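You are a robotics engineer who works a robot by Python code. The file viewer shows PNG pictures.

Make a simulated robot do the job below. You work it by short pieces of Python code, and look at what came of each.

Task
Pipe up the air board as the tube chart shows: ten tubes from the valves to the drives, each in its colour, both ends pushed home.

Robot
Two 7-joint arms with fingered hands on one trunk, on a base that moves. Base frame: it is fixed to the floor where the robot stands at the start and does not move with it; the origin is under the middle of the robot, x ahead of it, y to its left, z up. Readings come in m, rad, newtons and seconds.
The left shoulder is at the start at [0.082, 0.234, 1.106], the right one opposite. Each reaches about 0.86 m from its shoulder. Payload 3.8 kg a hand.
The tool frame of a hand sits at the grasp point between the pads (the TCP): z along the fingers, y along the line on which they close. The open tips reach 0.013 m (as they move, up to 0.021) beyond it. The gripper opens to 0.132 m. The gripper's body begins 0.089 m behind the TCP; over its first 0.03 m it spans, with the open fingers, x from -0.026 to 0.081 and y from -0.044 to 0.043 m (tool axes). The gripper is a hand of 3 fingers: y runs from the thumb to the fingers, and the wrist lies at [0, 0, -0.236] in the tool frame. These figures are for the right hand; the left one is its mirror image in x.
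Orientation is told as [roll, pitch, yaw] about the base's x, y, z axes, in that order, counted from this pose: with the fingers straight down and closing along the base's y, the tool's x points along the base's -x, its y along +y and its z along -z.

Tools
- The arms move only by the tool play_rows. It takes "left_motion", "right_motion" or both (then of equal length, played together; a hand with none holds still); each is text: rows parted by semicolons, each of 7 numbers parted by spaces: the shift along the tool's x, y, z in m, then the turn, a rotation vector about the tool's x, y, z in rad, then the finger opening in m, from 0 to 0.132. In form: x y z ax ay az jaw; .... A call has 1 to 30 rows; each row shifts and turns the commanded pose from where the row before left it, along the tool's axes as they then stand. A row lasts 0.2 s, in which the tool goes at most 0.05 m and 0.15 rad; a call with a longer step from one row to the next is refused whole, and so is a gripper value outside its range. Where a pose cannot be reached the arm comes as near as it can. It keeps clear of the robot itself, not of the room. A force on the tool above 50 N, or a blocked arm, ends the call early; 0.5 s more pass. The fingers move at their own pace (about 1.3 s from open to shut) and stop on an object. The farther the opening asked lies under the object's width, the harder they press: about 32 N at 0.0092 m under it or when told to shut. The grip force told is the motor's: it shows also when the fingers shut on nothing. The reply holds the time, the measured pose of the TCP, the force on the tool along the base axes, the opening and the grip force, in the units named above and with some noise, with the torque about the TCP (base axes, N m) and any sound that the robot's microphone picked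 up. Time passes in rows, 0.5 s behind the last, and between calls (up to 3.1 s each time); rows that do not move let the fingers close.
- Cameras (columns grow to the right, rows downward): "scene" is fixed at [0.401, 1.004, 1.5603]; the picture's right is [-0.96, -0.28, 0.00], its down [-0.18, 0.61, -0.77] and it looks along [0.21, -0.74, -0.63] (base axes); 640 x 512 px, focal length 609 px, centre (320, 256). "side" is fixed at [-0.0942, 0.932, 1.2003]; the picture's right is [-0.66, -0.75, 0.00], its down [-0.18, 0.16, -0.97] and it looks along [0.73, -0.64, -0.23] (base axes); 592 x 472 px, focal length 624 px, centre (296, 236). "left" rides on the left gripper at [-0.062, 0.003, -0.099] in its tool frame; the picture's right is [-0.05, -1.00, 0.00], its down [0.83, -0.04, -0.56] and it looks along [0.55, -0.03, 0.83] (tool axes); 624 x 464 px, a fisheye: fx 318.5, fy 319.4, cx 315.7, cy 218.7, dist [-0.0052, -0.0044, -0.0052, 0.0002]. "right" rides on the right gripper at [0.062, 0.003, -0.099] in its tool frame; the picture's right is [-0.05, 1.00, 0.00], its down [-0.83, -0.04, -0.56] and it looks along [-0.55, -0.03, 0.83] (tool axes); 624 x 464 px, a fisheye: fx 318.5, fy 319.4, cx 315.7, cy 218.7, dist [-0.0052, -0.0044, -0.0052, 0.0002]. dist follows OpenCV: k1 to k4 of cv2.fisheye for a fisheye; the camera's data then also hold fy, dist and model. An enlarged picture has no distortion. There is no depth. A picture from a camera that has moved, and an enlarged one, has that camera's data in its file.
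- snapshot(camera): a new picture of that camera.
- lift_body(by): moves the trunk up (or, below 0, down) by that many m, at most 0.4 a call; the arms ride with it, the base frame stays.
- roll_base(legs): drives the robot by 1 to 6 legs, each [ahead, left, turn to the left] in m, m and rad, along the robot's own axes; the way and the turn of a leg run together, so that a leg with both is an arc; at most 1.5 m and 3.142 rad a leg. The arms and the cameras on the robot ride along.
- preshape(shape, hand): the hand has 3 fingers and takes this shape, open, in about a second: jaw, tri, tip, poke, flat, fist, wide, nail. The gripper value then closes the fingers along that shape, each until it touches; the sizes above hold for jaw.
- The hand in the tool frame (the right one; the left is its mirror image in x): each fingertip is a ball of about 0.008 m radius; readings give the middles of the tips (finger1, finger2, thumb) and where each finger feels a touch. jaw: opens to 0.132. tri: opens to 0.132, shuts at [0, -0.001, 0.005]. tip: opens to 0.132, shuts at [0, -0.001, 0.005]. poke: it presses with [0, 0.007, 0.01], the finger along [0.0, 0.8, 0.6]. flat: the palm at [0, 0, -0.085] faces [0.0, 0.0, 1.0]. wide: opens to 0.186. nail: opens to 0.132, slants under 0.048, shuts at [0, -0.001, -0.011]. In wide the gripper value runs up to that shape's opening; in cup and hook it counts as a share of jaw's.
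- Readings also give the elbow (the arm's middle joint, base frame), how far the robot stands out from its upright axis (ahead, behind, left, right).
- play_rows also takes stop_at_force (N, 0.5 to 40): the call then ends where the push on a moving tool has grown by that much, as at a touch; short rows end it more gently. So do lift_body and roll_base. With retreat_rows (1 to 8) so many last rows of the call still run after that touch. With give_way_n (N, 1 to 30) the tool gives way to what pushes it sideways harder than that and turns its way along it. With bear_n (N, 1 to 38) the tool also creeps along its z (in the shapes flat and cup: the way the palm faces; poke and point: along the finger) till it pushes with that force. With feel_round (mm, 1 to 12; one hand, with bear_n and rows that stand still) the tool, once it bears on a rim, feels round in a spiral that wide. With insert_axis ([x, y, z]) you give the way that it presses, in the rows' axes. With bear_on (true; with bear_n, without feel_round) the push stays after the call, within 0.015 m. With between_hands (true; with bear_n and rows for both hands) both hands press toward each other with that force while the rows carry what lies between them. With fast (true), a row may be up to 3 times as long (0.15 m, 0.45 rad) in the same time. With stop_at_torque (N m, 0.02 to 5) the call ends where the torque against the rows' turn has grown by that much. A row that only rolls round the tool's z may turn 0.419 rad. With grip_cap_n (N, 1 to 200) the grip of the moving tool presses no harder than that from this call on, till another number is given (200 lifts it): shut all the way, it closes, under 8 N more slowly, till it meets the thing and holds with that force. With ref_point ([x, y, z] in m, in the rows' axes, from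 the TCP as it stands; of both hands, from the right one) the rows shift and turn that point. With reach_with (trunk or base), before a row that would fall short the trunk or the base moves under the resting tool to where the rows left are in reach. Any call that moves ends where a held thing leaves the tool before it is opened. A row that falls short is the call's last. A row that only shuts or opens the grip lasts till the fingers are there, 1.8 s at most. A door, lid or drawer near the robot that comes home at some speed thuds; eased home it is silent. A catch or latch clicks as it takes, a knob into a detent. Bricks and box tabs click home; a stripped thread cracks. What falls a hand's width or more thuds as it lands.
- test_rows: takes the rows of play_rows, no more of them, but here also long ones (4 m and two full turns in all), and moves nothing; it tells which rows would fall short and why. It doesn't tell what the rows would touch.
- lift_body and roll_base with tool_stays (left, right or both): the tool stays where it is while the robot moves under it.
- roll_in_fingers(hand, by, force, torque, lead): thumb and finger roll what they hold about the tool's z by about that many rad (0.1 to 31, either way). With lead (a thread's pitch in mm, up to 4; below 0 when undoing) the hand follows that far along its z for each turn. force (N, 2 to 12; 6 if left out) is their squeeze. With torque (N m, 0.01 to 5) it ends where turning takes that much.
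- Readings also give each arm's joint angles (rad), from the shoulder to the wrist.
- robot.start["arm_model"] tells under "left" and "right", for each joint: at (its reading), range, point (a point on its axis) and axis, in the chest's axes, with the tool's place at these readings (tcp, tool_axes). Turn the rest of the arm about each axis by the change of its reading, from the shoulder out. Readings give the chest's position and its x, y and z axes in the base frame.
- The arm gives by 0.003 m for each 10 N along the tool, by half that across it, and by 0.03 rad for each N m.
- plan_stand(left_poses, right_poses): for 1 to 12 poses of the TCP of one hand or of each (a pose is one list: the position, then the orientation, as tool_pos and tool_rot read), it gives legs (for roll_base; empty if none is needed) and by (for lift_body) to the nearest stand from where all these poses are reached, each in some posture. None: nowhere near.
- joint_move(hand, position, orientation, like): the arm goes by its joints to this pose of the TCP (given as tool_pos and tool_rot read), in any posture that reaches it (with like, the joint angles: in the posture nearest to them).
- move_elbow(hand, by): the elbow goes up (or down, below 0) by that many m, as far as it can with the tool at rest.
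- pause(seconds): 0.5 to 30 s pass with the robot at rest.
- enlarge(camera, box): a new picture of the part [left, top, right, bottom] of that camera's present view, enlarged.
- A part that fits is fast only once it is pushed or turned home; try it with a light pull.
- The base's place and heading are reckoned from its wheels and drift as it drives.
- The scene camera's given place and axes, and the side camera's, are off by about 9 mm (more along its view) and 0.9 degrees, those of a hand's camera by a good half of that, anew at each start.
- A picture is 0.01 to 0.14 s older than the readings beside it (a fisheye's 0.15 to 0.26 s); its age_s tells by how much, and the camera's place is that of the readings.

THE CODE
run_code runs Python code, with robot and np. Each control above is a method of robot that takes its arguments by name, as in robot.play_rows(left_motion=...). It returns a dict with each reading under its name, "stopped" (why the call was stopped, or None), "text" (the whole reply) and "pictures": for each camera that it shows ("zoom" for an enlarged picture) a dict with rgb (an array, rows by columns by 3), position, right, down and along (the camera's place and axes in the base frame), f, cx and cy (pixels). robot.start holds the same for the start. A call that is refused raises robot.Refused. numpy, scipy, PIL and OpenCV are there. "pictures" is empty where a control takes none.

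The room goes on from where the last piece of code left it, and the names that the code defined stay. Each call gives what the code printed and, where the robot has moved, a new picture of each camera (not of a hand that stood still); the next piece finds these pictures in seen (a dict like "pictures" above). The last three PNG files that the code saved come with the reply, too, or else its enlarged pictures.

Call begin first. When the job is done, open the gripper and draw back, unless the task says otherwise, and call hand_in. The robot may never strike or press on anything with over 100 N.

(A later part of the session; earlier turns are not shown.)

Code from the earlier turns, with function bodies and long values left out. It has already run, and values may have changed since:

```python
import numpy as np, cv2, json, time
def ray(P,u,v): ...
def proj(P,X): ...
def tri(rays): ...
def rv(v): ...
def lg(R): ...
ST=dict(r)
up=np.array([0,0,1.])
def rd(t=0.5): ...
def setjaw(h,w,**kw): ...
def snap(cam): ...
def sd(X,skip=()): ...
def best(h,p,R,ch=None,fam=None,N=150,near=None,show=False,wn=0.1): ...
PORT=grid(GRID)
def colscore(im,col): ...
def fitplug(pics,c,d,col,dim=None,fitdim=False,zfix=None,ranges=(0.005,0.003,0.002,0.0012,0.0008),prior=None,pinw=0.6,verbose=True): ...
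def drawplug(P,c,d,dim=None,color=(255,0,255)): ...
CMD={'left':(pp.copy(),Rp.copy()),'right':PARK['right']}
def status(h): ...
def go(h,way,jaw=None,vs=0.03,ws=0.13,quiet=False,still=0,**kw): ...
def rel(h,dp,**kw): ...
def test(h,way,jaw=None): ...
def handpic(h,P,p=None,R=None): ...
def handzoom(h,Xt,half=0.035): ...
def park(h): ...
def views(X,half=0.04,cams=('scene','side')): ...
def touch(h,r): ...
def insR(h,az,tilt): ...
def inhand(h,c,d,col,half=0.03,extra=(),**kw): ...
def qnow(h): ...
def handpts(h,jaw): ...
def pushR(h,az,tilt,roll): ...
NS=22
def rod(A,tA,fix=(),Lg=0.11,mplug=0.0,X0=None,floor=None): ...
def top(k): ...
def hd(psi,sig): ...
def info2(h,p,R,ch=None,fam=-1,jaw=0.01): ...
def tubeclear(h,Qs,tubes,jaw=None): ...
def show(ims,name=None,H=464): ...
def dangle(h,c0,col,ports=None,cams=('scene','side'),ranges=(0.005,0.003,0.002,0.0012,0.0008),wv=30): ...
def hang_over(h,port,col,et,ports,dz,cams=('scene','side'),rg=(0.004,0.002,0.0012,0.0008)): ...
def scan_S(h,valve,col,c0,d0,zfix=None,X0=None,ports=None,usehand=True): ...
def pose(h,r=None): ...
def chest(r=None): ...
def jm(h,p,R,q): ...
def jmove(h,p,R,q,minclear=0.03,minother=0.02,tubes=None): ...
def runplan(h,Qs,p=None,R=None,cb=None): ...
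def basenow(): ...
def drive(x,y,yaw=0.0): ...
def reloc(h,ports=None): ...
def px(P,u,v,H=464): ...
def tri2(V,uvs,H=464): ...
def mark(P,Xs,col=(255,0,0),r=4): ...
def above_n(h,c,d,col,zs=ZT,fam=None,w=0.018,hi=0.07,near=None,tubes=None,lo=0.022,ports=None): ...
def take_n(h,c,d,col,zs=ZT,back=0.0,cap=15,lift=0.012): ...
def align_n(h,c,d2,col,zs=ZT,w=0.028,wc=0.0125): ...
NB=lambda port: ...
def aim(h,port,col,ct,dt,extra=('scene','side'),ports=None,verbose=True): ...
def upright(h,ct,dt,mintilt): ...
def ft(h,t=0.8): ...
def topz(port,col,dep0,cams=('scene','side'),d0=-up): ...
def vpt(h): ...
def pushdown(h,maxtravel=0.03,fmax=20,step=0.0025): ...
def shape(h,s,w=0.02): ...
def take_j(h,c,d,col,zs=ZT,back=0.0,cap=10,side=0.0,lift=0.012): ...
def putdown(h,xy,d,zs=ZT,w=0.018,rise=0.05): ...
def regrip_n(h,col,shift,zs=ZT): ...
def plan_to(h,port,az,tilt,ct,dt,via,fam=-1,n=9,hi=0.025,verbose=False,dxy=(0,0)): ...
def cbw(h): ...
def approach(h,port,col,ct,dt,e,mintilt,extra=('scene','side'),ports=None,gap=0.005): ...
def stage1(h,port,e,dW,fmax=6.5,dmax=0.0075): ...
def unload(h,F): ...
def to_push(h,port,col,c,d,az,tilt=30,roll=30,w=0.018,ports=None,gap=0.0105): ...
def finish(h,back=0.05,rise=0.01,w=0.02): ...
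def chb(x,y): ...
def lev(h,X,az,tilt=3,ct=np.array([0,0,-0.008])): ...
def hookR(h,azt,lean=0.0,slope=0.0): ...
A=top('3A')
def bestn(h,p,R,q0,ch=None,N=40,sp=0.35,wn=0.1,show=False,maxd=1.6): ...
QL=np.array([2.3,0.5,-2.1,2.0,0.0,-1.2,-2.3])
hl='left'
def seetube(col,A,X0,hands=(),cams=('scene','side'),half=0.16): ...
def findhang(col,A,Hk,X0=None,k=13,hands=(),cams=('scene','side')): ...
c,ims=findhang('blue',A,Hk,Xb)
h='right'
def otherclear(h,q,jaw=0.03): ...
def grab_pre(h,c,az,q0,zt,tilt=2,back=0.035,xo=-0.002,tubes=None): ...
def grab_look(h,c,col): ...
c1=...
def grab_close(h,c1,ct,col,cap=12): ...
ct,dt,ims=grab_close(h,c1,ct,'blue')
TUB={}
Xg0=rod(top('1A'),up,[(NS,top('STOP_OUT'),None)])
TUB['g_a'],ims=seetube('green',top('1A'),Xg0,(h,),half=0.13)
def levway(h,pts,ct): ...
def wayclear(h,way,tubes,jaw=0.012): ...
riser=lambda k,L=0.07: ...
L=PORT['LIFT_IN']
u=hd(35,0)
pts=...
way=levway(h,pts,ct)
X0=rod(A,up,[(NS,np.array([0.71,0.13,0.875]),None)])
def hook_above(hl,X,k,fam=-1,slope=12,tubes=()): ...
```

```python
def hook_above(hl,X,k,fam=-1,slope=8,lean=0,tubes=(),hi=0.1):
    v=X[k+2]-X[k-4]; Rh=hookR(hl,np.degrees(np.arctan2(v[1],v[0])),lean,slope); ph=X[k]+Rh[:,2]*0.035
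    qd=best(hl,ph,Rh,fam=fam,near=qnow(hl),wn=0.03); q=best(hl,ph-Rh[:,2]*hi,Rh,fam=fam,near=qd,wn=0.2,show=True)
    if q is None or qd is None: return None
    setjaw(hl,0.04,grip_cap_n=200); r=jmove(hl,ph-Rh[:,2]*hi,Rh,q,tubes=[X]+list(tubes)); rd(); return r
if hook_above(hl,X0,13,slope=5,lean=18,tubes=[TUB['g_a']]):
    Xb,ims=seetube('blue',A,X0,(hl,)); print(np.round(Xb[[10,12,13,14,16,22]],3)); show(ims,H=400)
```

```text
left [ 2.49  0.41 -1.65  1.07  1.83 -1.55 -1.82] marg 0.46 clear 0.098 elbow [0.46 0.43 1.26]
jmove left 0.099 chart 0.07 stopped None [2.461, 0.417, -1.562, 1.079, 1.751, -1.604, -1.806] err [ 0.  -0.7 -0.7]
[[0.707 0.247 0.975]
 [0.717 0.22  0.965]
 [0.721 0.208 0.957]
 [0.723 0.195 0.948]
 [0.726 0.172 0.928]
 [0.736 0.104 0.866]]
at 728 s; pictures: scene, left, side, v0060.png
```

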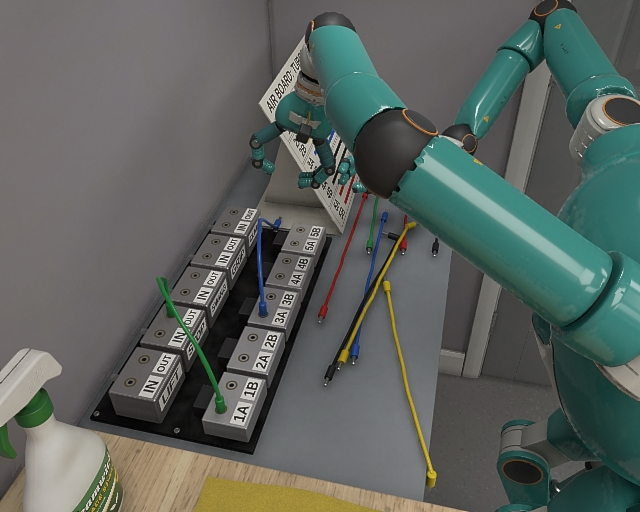

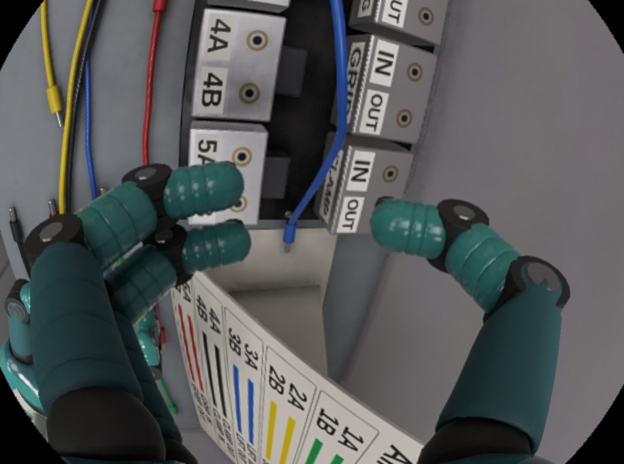

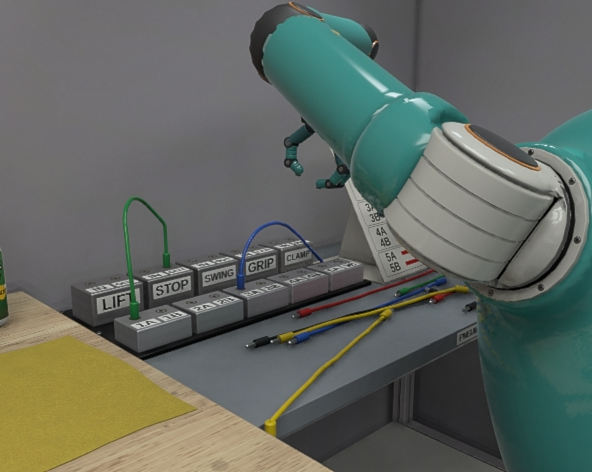

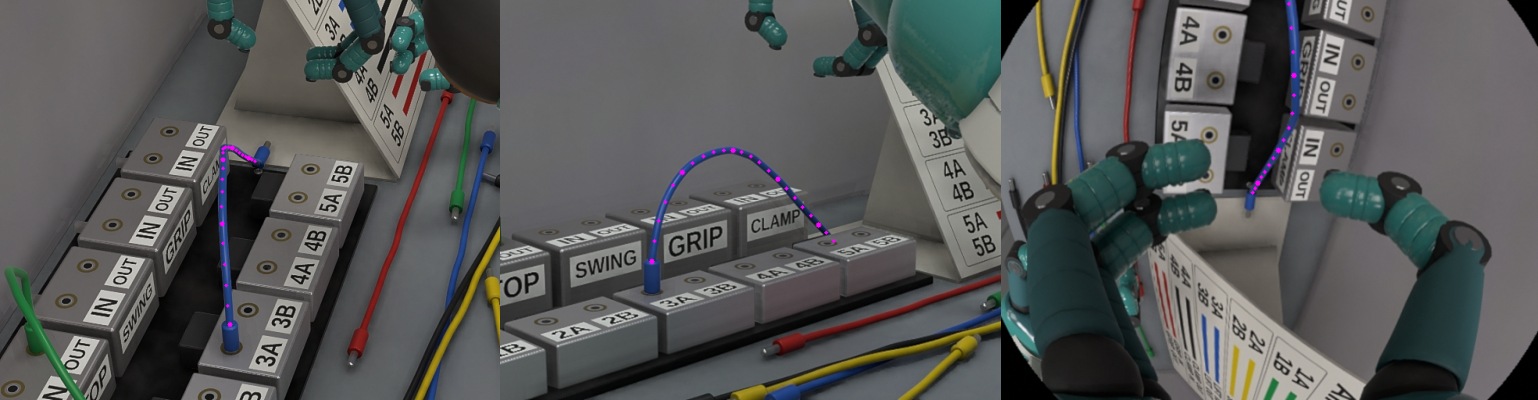

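```python
def hook_take(hl,X,k,maxshift=0.035):
    p0,Rh=CMD[hl]; ph=X[k]+Rh[:,2]*0.035; off=ph-p0; lat=off-Rh[:,2]*(off@Rh[:,2])
    way=[(p0+lat,Rh),(ph,Rh)]; wayclear(hl,way,[X],jaw=0.04)
    H=handpts(hl,0.04); cl=(sd(ph+H[:,:3]@Rh.T)[0]-H[:,3]).min()
    if np.linalg.norm(lat)>maxshift or cl<0.005: print('no',lat,cl); return False
    go(hl,way,vs=0.015,quiet=True); setjaw(hl,0.002,grip_cap_n=3); rd(); return True
if hook_take(hl,Xb,12):
    ims=[snap(hl)['rgb']]
    p,Rh=CMD[hl]; Hk=np.array([0.642,0.275,1.058]); R1=hookR(hl,-104,0,10); p1=Hk+R1[:,2]*0.024
    go(hl,[(p+[-0.008,0.025,0.03],Rh),(p+[-0.025,0.06,0.075],Rh),(p1,R1)],vs=0.01,ws=0.06); rd(2.0)
    c,ims2=findhang('blue',A,Hk,None); show(ims+ims2,H=350)
```

```text
room 0.094 tubes [0.084]
room 0.028 tubes [0.017]
left at [0.6446 0.279  1.0335] cmd-meas [-1.6  0.1  0.9] 0.0deg F [0.1, 1.1, -1.2] w 0.0 g 2.5 q [ 2.38  0.57 -1.53  1.17  1.89 -1.74 -2.31]
blob [0.6952 0.0921 0.9027] [0.0495 0.0495] model [0.6129 0.1547 0.9832]
plug blue [0.6999 0.091  0.8993] [ 0.0017 -0.0009 -1.    ] inl 11 / 16
at 740 s; pictures: scene, left, side, v0061.png
```

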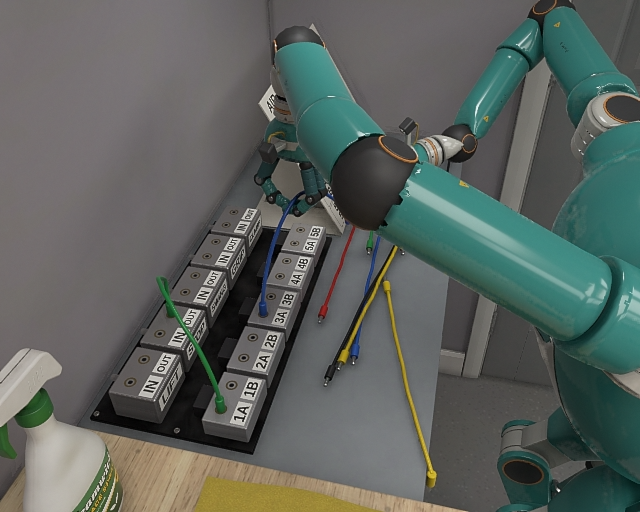

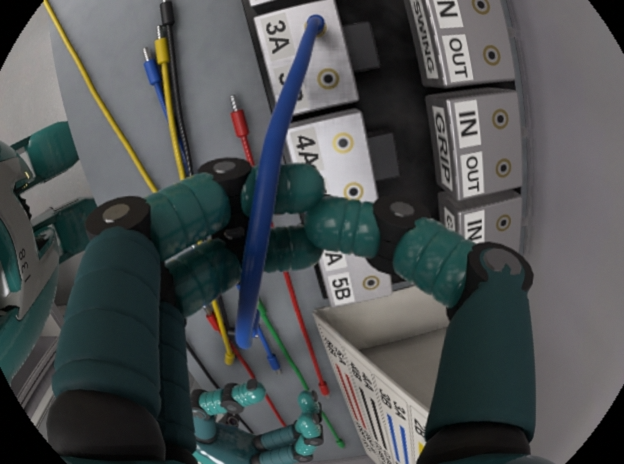

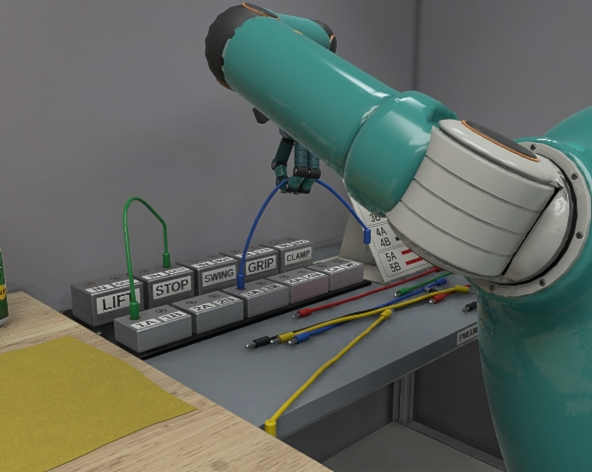

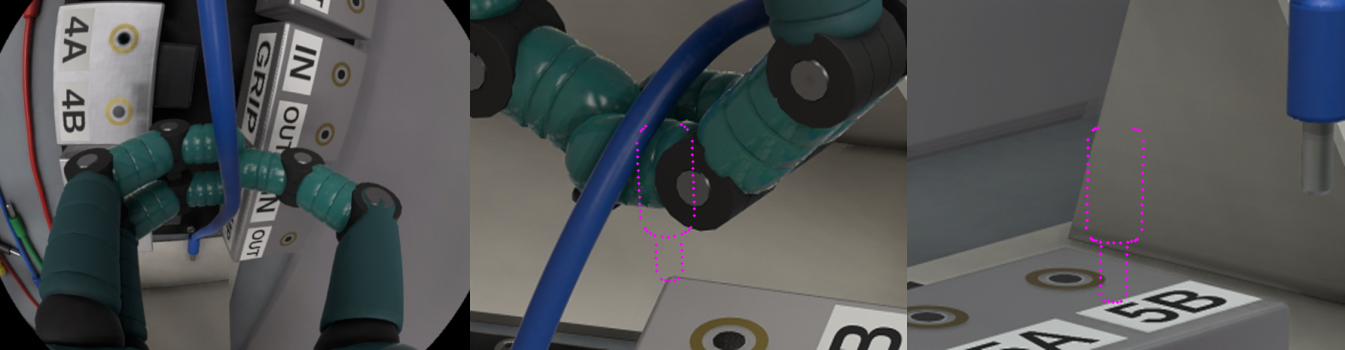

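```python
def picsX(X,half,cams):
    out=[]
    for cm in cams:
        if cm in ('left','right'):
            p,R=pose(cm); out.append(handpic(cm,handzoom(cm,R.T@(X-p),half),p,R))
        else: out+=views(X,half,(cm,))
    return out
def findhang(col,c0,cams=('side','right'),half=0.06):
    pics=picsX(c0,half,cams); rs=[]
    for P in pics:
        m=(colscore(P['rgb'],col)>0.5).astype(np.uint8); D=cv2.distanceTransform(m,cv2.DIST_L2,5); ppm=P['f']/np.linalg.norm(c0-P['position'])
        D=cv2.blur(D,(3,int(0.012*ppm)|1)); u0,v0=proj(P,c0); vv,uu=np.mgrid[:D.shape[0],:D.shape[1]]
        v,u=np.unravel_index((D/ppm-0.02*np.hypot(uu-u0,vv-v0)/ppm).argmax(),D.shape); rs.append(ray(P,u,v))
    c,e=tri(rs); print('blob',c,np.round(e,4))
    if max(e)>0.005: return None,[P['rgb'] for P in pics]
    pics=picsX(c,0.03,cams); c,d,_,inl=fitplug(pics,c,-up,col,ranges=(0.006,0.004,0.002,0.001),prior=lambda c,d:d[:2]*30)
    return c,[drawplug(P,c,d) for P in pics]
rel(hl,[0.012,0,0.008],vs=0.005,quiet=True); rd(1.5)
c,ims=findhang('blue',np.array([0.605,0.15,0.975])); show(ims,H=300)
```

```text
blob [0.5944 0.167  0.9853] [0.0063 0.0063]
at 742 s; pictures: scene, left, side, v0062.png
```

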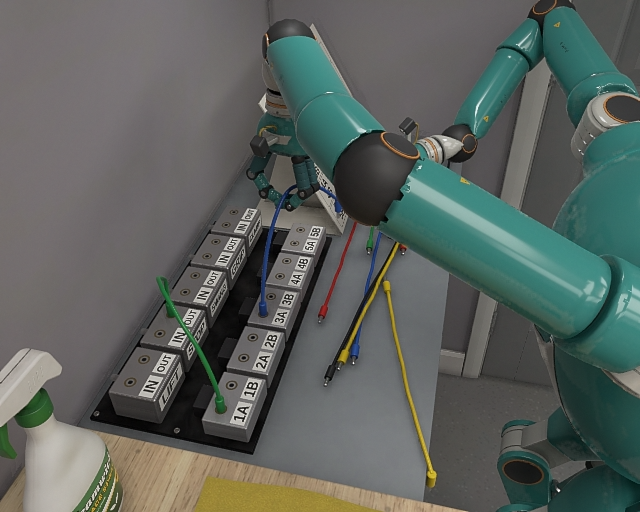

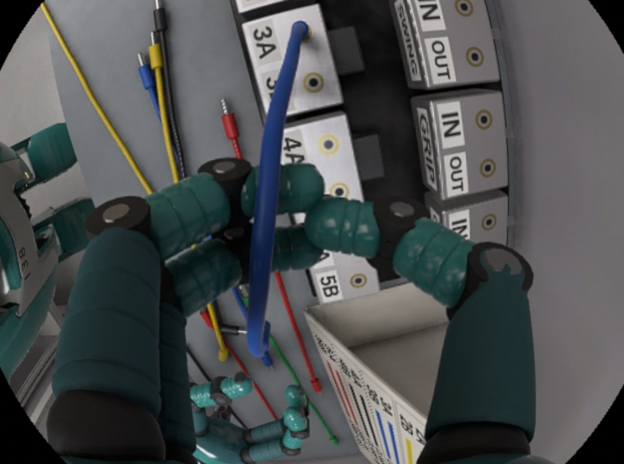

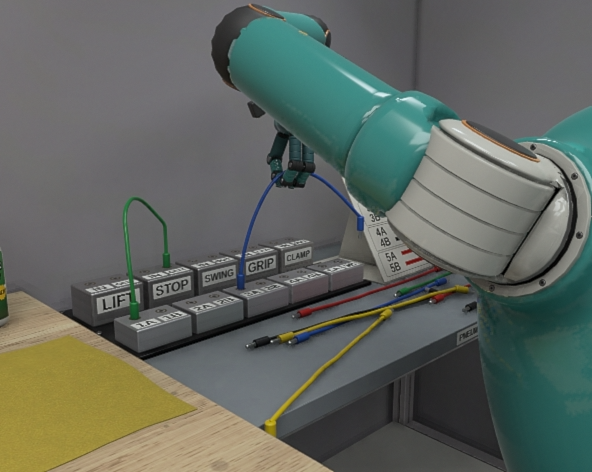

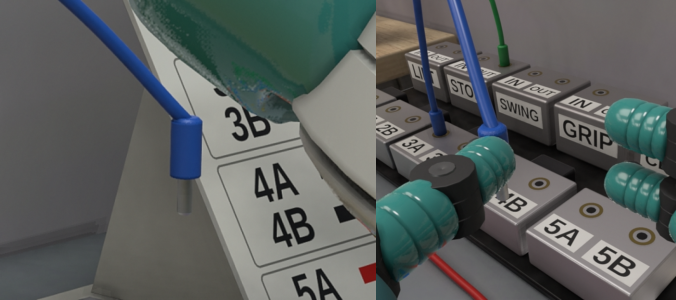

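```python
rel(hl,[0.011,0,0.003],vs=0.005,quiet=True); rd(1.5)
c,ims=findhang('blue',np.array([0.615,0.16,0.985]))
if c is not None:
    ct,r=grab_pre(h,c,45,QL,0.005)
    if r:
        rd(); c1,ims=grab_look(h,c,'blue'); print('rel',(c1-ct)*1e3)
        if np.linalg.norm(c1-ct-[0,0,0.035])<0.008: ct,dt,ims=grab_close(h,c1,ct,'blue')
show(ims,H=300)
```

```text
blob [0.6163 0.1561 0.9883] [0.0005 0.0005]
plug blue [0.6162 0.1555 0.9868] [-0.0191  0.0127 -0.9997] inl 88 / 98 
[ 2.25  1.46 -2.38  2.34 -1.1  -0.83 -2.08] marg 0.17 arm 0.103 all 0.036
jmove right 0.05 chart 0.136 stopped None [2.162, 1.634, -2.297, 2.409, -1.201, -0.728, -2.084] err [-0.1  0.  -0.5]
plug blue [-0.0011  0.0021  0.0415] [-0.9992 -0.0096  0.0395] inl 93 / 110 
rel [ 0.8819  2.59   36.5161]
rel [-13.7  -1.    9.6]
at 749 s; pictures: scene, right, left, side, v0063.png
```

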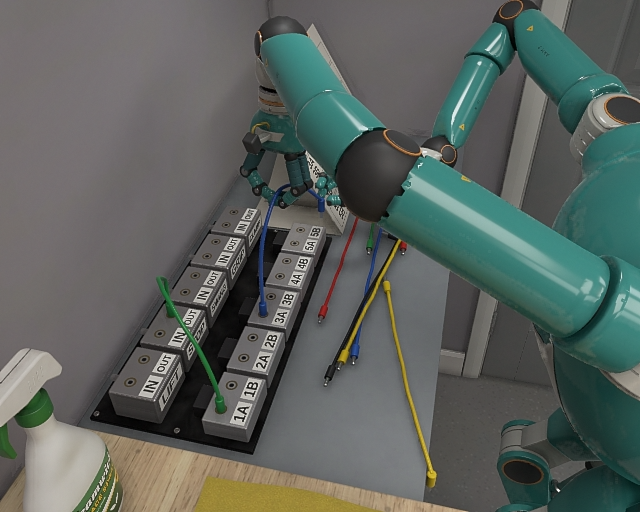

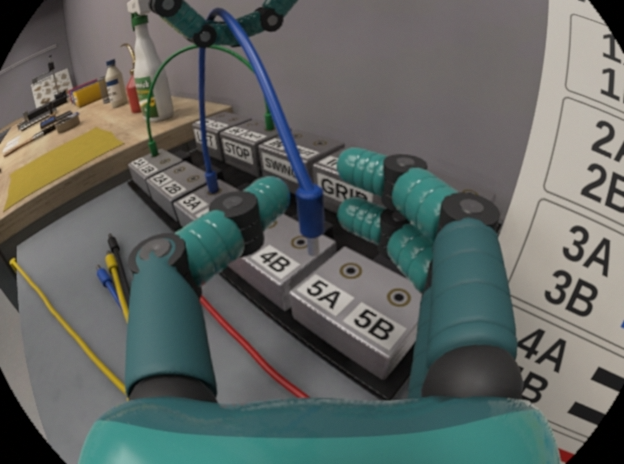

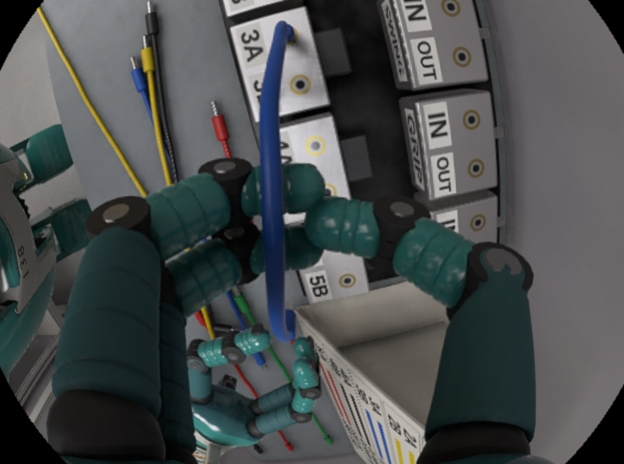

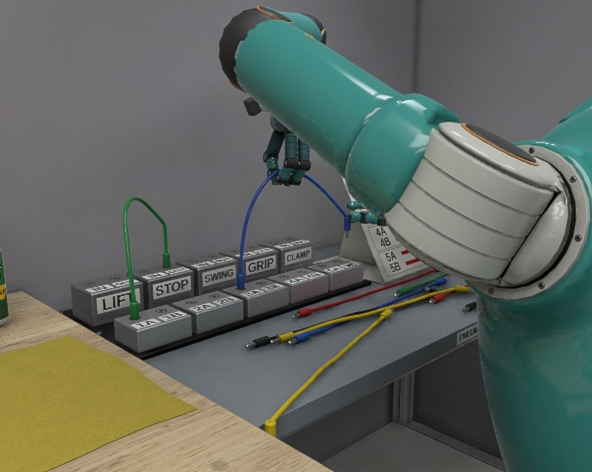

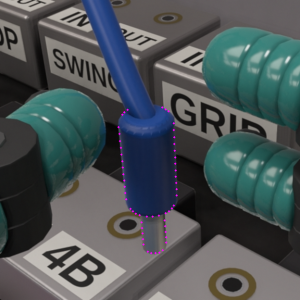

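```python
ct=np.array([-0.002,-0.0005,0.005]); setjaw(h,0.034); rel(h,-0.02*CMD[h][1][:,2],quiet=True,vs=0.01)
rel(hl,[-0.007,0,0.003],vs=0.004,quiet=True); rd(3)
c,ims=findhang('blue',np.array([0.625,0.165,0.975])); rd(3); c_,ims=findhang('blue',c); print((c_-c)*1e3)
show(ims,H=300)
```

```text
blob [0.612  0.1605 0.9874] [0.0013 0.0013]
plug blue [0.6118 0.1594 0.987 ] [ 0.0082 -0.001  -1.    ] inl 84 / 108 
blob [0.6117 0.1601 0.9878] [0.0007 0.0007]
plug blue [0.6118 0.1594 0.987 ] [ 0.0042  0.0011 -1.    ] inl 86 / 109 
[-0.0474 -0.0008  0.0161]
at 757 s; pictures: scene, right, left, side, v0064.png
```

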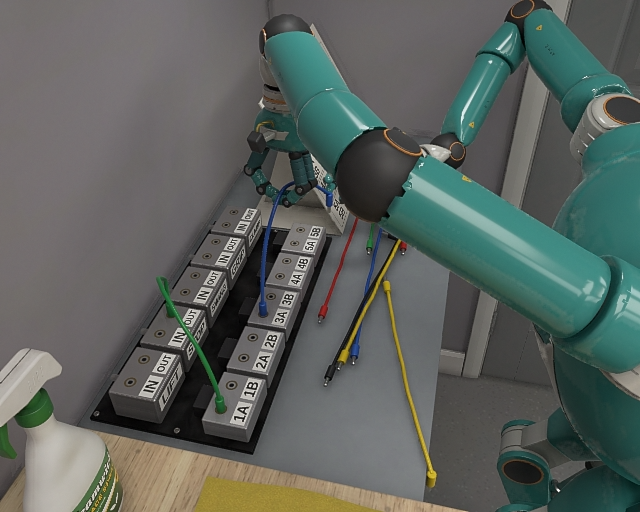

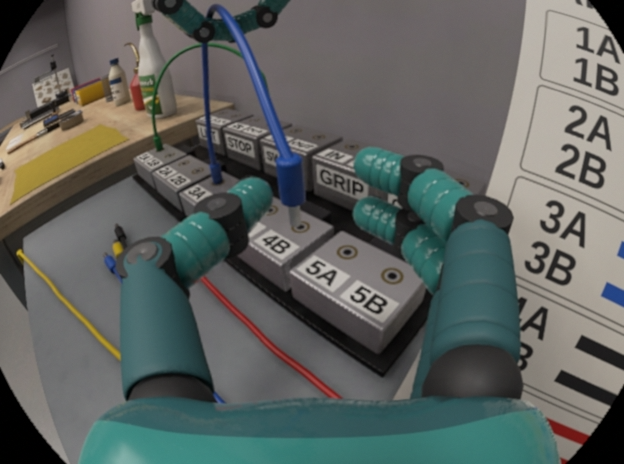

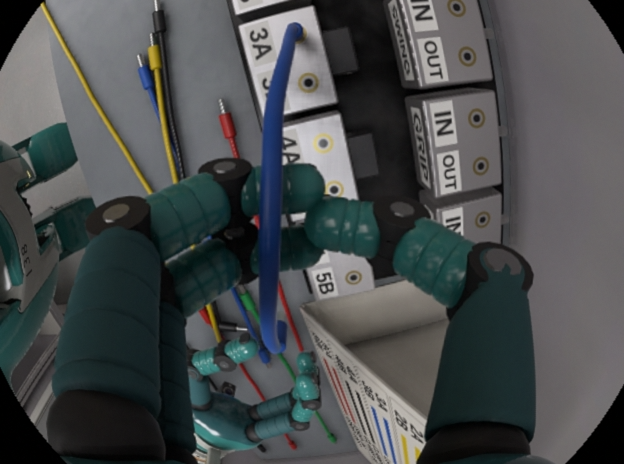

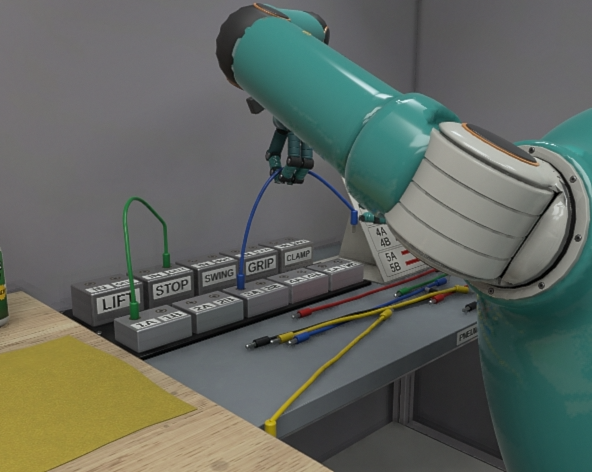

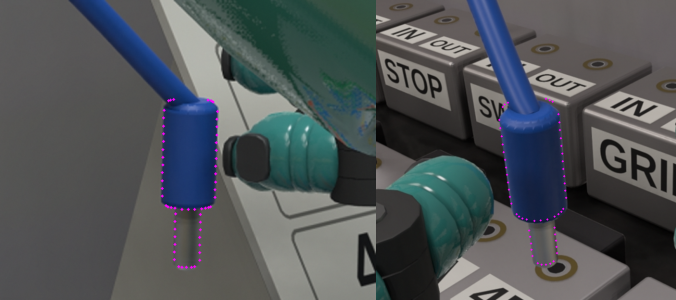

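```python
c1,ims=grab_look(h,c,'blue'); R=CMD[h][1]; e=c1-ct; rel(h,R@(e*[1,1,0]),quiet=True,vs=0.006); rd(); c1,ims=grab_look(h,c,'blue'); print('rel',(c1-ct)*1e3)
ct2,dt,ims=grab_close(h,c1,ct,'blue',cap=14)
if ct2 is not None:
    ct=ct2
    rel(hl,[0,0,-0.02],vs=0.008,quiet=True); setjaw(hl,0.085,grip_cap_n=200); rd(1.0)
    ims=ims[-1:]+[snap(hl)['rgb']]+[v['rgb'] for v in views(Hk,0.08)]; status(h)
show(ims,H=350)
```

```text
plug blue [-0.0022 -0.0104  0.023 ] [-0.9993  0.003   0.0378] inl 86 / 109 
plug blue [-0.0021 -0.0005  0.0245] [-0.9992  0.0011  0.0401] inl 86 / 106 
rel [-0.0991 -0.0335 19.4513]
rel [-2.8 -0.1  1.6]
rel [ 1.  -0.5 -1.7]
w 0.0075 14.0 [[0.0089, 0.0071, 0.0052], [-0.0101, 0.0065, 0.0054], [-0.0006, -0.0058, 0.0029]]
plug blue [-0.0029  0.0004  0.0053] [-0.9993 -0.0318 -0.0179] inl 46 / 49 
right at [0.6083 0.1574 0.9874] cmd-meas [-0.3  0.4  0.4] 0.1deg F [0.7, -0.5, -0.4] w 0.0075 g 14.1 q [ 2.07  1.52 -2.15  2.37 -1.04 -0.75 -2.19]
at 769 s; pictures: scene, right, left, side, v0065.png
```

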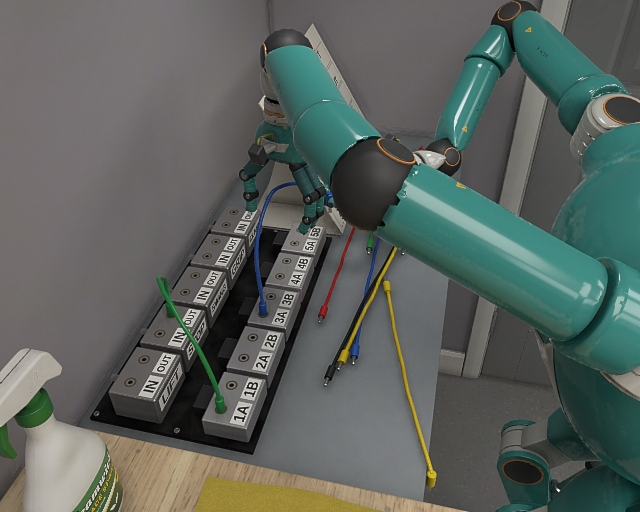

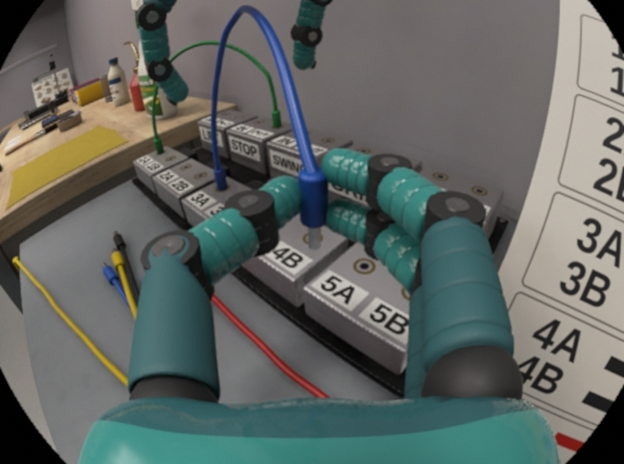

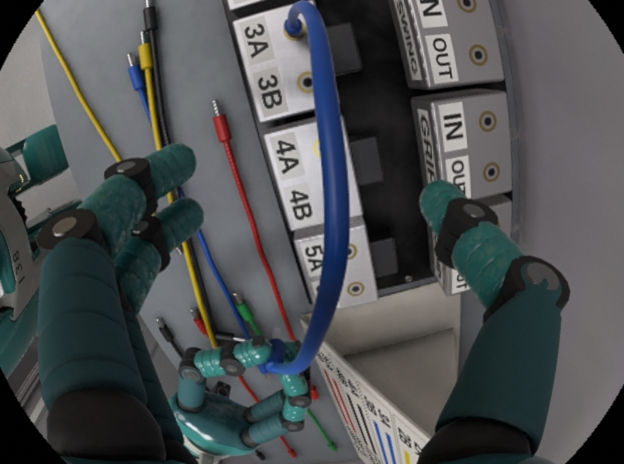

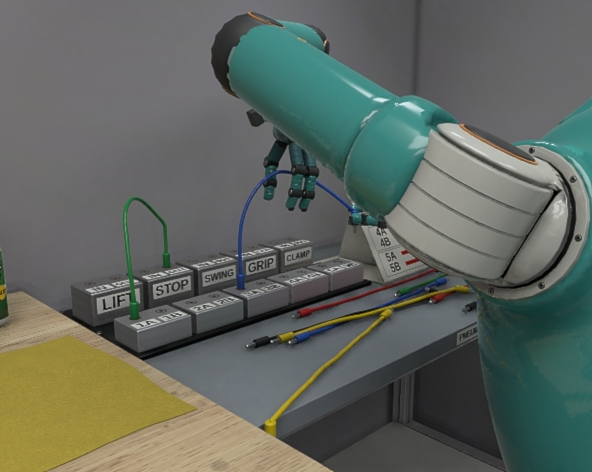

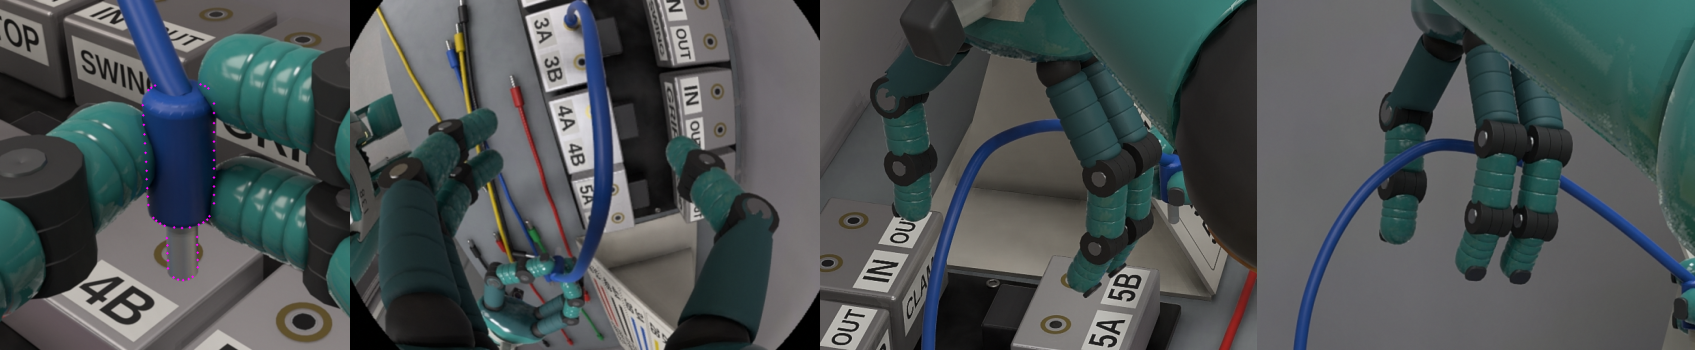

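```python
rel(hl,[0.003,0.0,0.09],vs=0.015,quiet=True); park(hl); rd(); print(ST[h+'_grip_width'],ST[h+'_grasp_force'])
port='LIFT_IN'
if ST[h+'_grip_width']>0.005:
    way=levway(h,pts[:4],ct); go(h,way,vs=0.015,ws=0.06); rd()
    show([v['rgb'] for v in views(np.array([0.69,0.46,0.99]),0.14)],H=400)
```

```text
jmove left 0.102 wall 0.152 stopped None [2.323, 1.67, -0.909, 1.543, 1.59, -1.613, -1.201] err [-0.8 -0.4 -0.3]
0.0076 14.1
right at [0.667  0.4721 0.9748] cmd-meas [-0.3  0.8  0.5] 0.2deg F [0.5, -0.5, 0.0] w 0.0076 g 13.6 q [ 2.23  0.38 -1.93  1.77 -0.04 -1.18 -2.48]
at 781 s; pictures: scene, right, left, side, v0066.png
```

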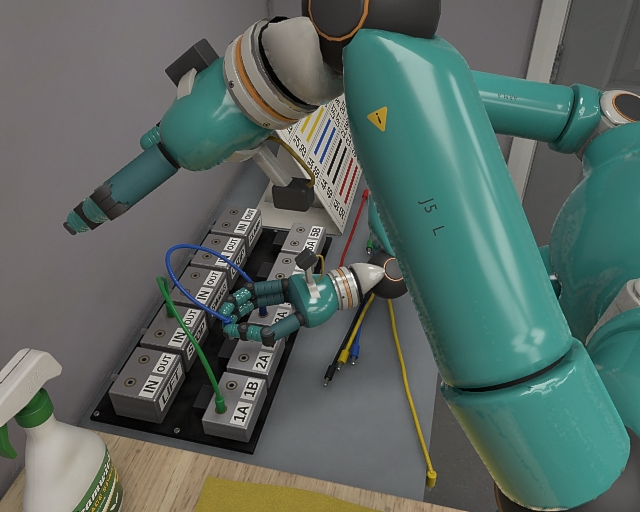

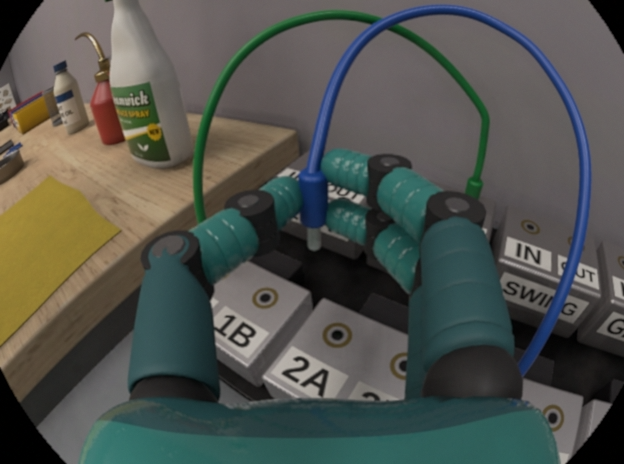

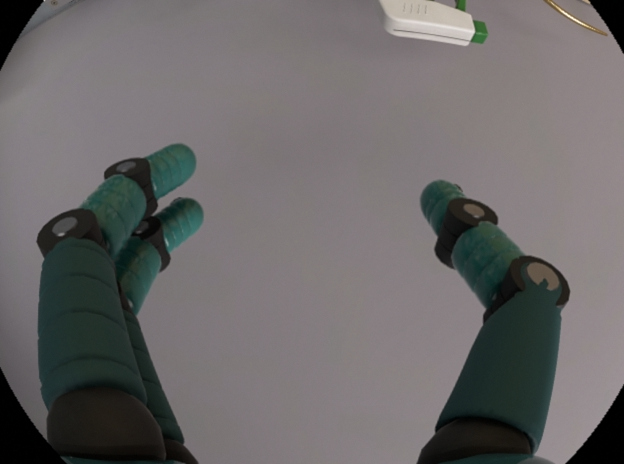

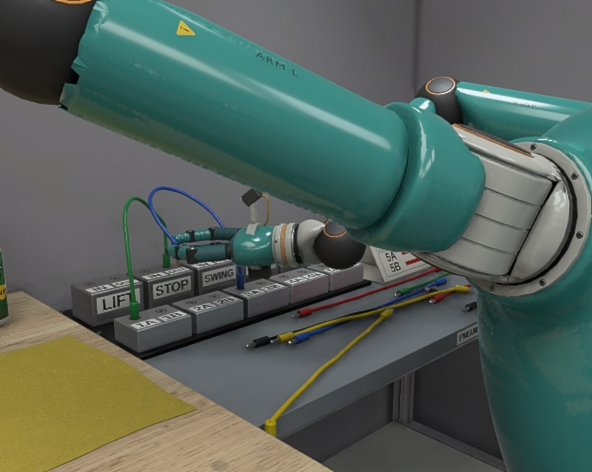

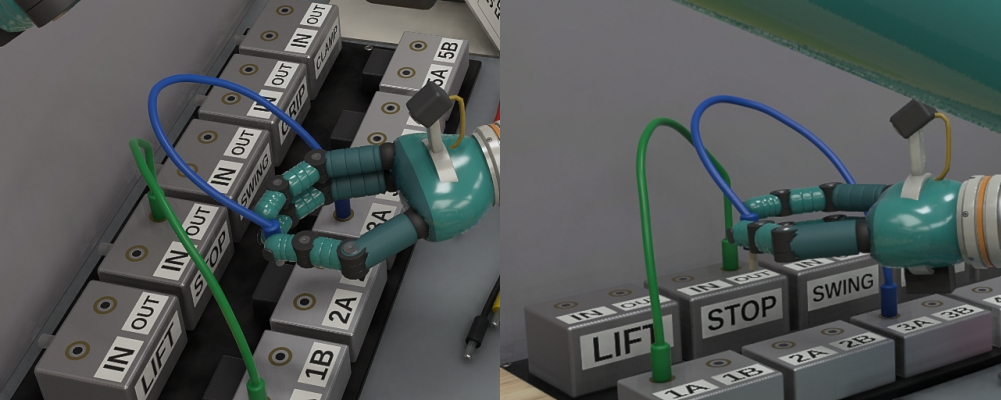

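```python
ims=[]
for s_ in (0.12,0.08,0.04,0.0):
    r=go(h,lev(h,L-s_*u+[0,0,0.039],35,5,ct),vs=0.006,ws=0.05,quiet=True); F,T=ft(h,0.5); print(s_,F,ST[h+'_grip_width'])
    if s_ in (0.08,0.0): ims.append(views(np.array([0.72,0.48,0.99]),0.12,('side',))[0]['rgb'])
    if r['stopped'] or np.linalg.norm(F)>2.5 or ST[h+'_grip_width']<0.004: break
ct,dt,e,dW,ims2=aim(h,port,'blue',ct,dt); show(ims+ims2,H=330)
```

```text
0.12 [-0.34  0.69 -0.29] 0.0076
0.08 [-0.34 -0.02 -0.44] 0.0076
0.04 [ 0.07 -0.07 -0.42] 0.0076
0.0 [-0.05 -0.34 -0.47] 0.0076
locate [('LIFT_IN', 0.91), ('LIFT_OUT', 0.69)] dp [-0.6 -0.6  1.3] dr [ 0.01  0.   -0.  ] res 0.06
ct [-1.9  0.5  3.4] dt [-0.998 -0.064  0.028] tip-port [-4.6 -0.3 15.7] d [-0.088  0.018 -0.996] inl 72
at 789 s; pictures: scene, right, side, v0067.png
```

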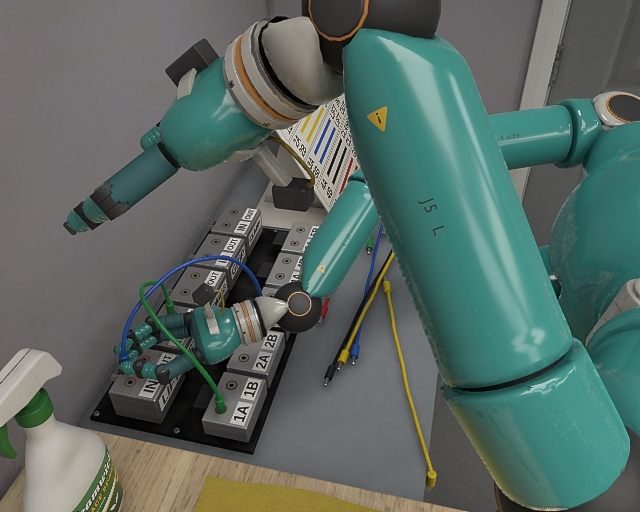

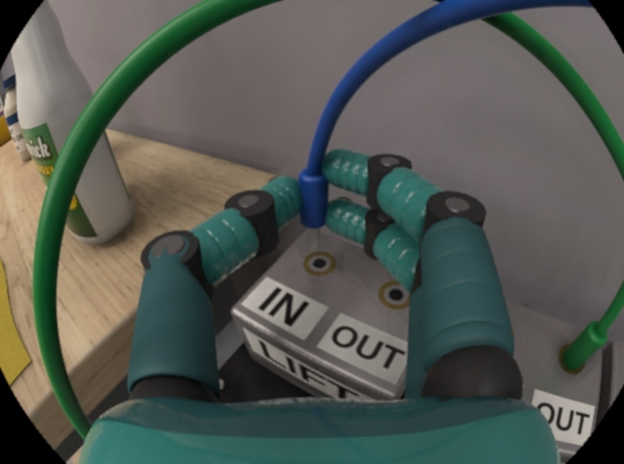

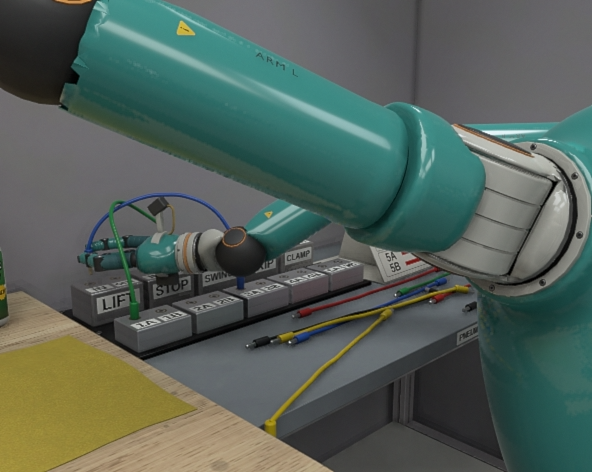

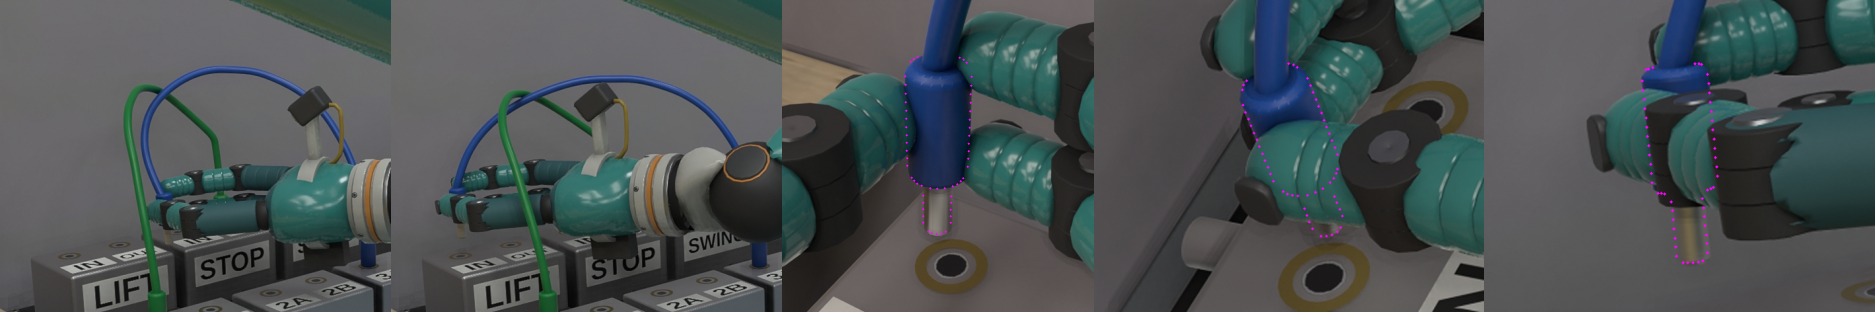

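```python
ct,dt,e,dW,ims,jump=approach(h,port,'blue',ct,dt,e,3.5,ports=['LIFT_IN','LIFT_OUT'],gap=0.007)
if jump<0.0015 and np.linalg.norm(e[:2])<0.003:
    dep,F=stage1(h,port,e,dW); c,d,ims2=topz(port,'blue',dep); ims=ims+ims2
show(ims,H=300)
```

```text
locate [('LIFT_IN', 0.86), ('LIFT_OUT', 0.76)] dp [-1.3 -0.3  1.2] dr [-0.02  0.01  0.04] res 0.1
ct [-2.   0.6  3.5] dt [-0.998 -0.056  0.023] tip-port [ 0.8 -0.4  6.7] d [-0.03  -0.026 -0.999] inl 78
in-hand tip change 0.3 mm
0.2/0.2 F[-0.0, 0.3, -0.0] T0.02 w7.6
1.4/1.4 F[-0.2, 0.1, 0.0] T0.05 w7.6
2.6/2.6 F[0.3, -0.4, -0.5] T0.04 w7.6
3.8/3.5 F[0.0, 0.4, 0.5] T0.04 w7.6
5.0/3.9 F[0.7, 0.4, 1.9] T0.07 w7.6
6.2/4.2 F[0.7, 1.1, 3.4] T0.03 w7.6
7.4/4.9 F[1.3, 1.0, 4.3] T0.07 w7.6
8.6/6.6 F[1.3, 1.1, 3.5] T0.06 w7.5
9.8/8.0 F[1.4, 0.5, 3.1] T0.07 w7.5
LIFT_IN depth 7.8 lean [0.2 0.2] inl 37
at 800 s; pictures: scene, right, side, v0068.png
```

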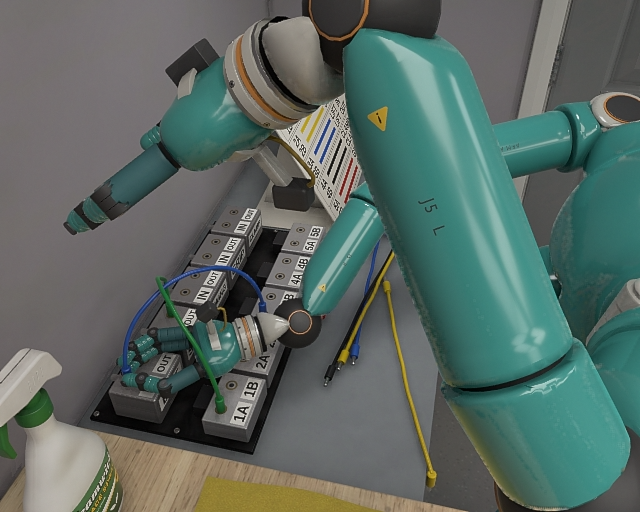

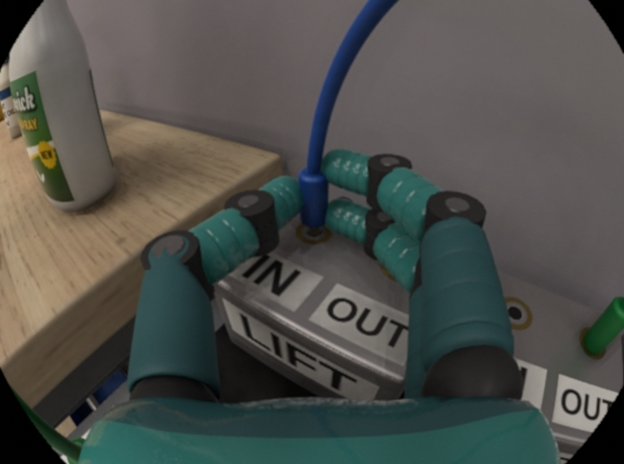

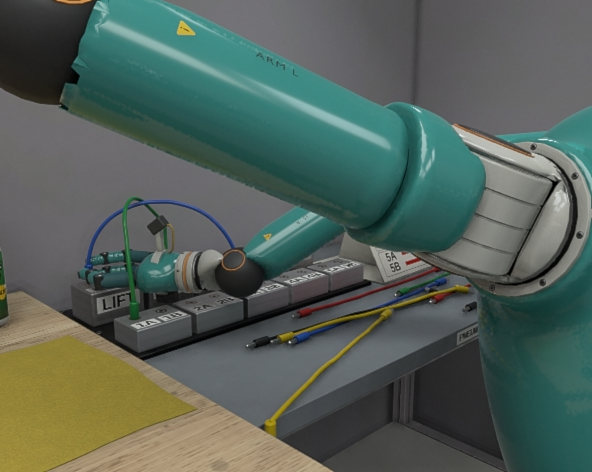

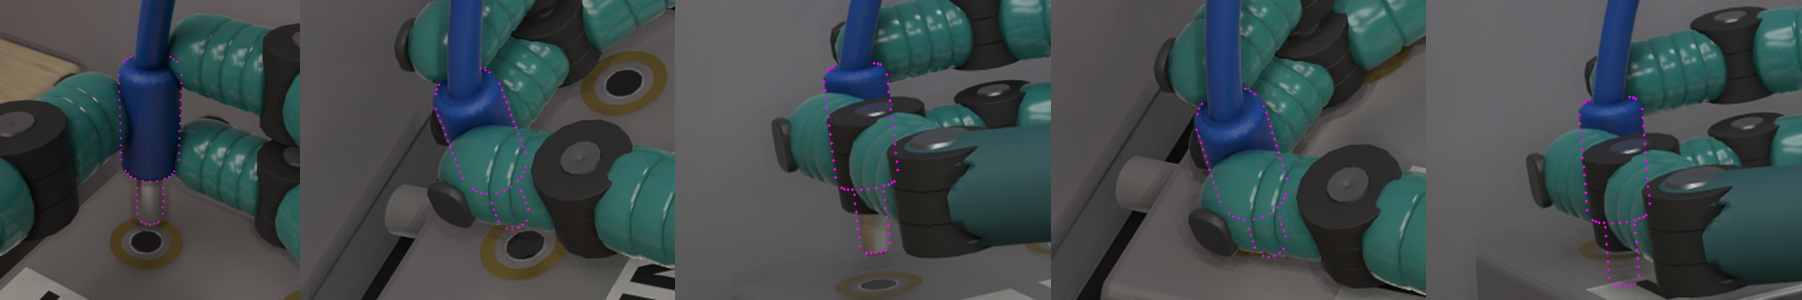

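```python
unload(h,F); setjaw(h,0.022,grip_cap_n=200); rel(h,[0,0,0.003],quiet=True)
p,R=CMD[h]; R5=insR(h,35,6)
go(h,[(p-0.03*u+[0,0,0.003],R5),(p-0.10*u+[0,0,0.006],R5),(p-0.17*u+[0,0,0.02],R5)],vs=0.01,ws=0.05); rd()
c,d,ims=topz(port,'blue',0.008)
Xb0=rod(top('3A'),up,[(NS,top('LIFT_IN')+[0,0,0.004],None)]); TUB['b_a'],ims2=seetube('blue',top('3A'),Xb0,(),half=0.14)
TUB['g_a'],_=seetube('green',top('1A'),TUB['g_a'],(),half=0.13)
show(ims+ims2,H=330)
ptop=c-0.01185*d; Rp=pushR(hl,-35,30,30); pp=ptop+[0,0,0.0105]-Rp@vpt(hl)
for fam in (1,-1): best(hl,pp,Rp,fam=fam,show=True)
```

```text
right at [0.6453 0.4573 0.9545] cmd-meas [-1.4 -0.3 -0.7] 0.1deg F [-0.2, -0.1, -0.2] w 0.0233 g 0.0 q [ 2.22  0.39 -1.95  1.86 -0.06 -1.25 -2.47]
LIFT_IN depth 7.7 lean [-1.5 -2. ] inl 95
left [ 1.14  1.27 -0.53  1.57 -1.59  0.69 -2.31] marg 0.70 clear 0.026 elbow [0.35 0.77 1.03]
left [ 1.83  1.48 -1.59  1.59  2.21 -0.26  0.54] marg 0.65 clear 0.026 elbow [0.36 0.77 1.15]
at 807 s; pictures: scene, right, side, v0069.png
```

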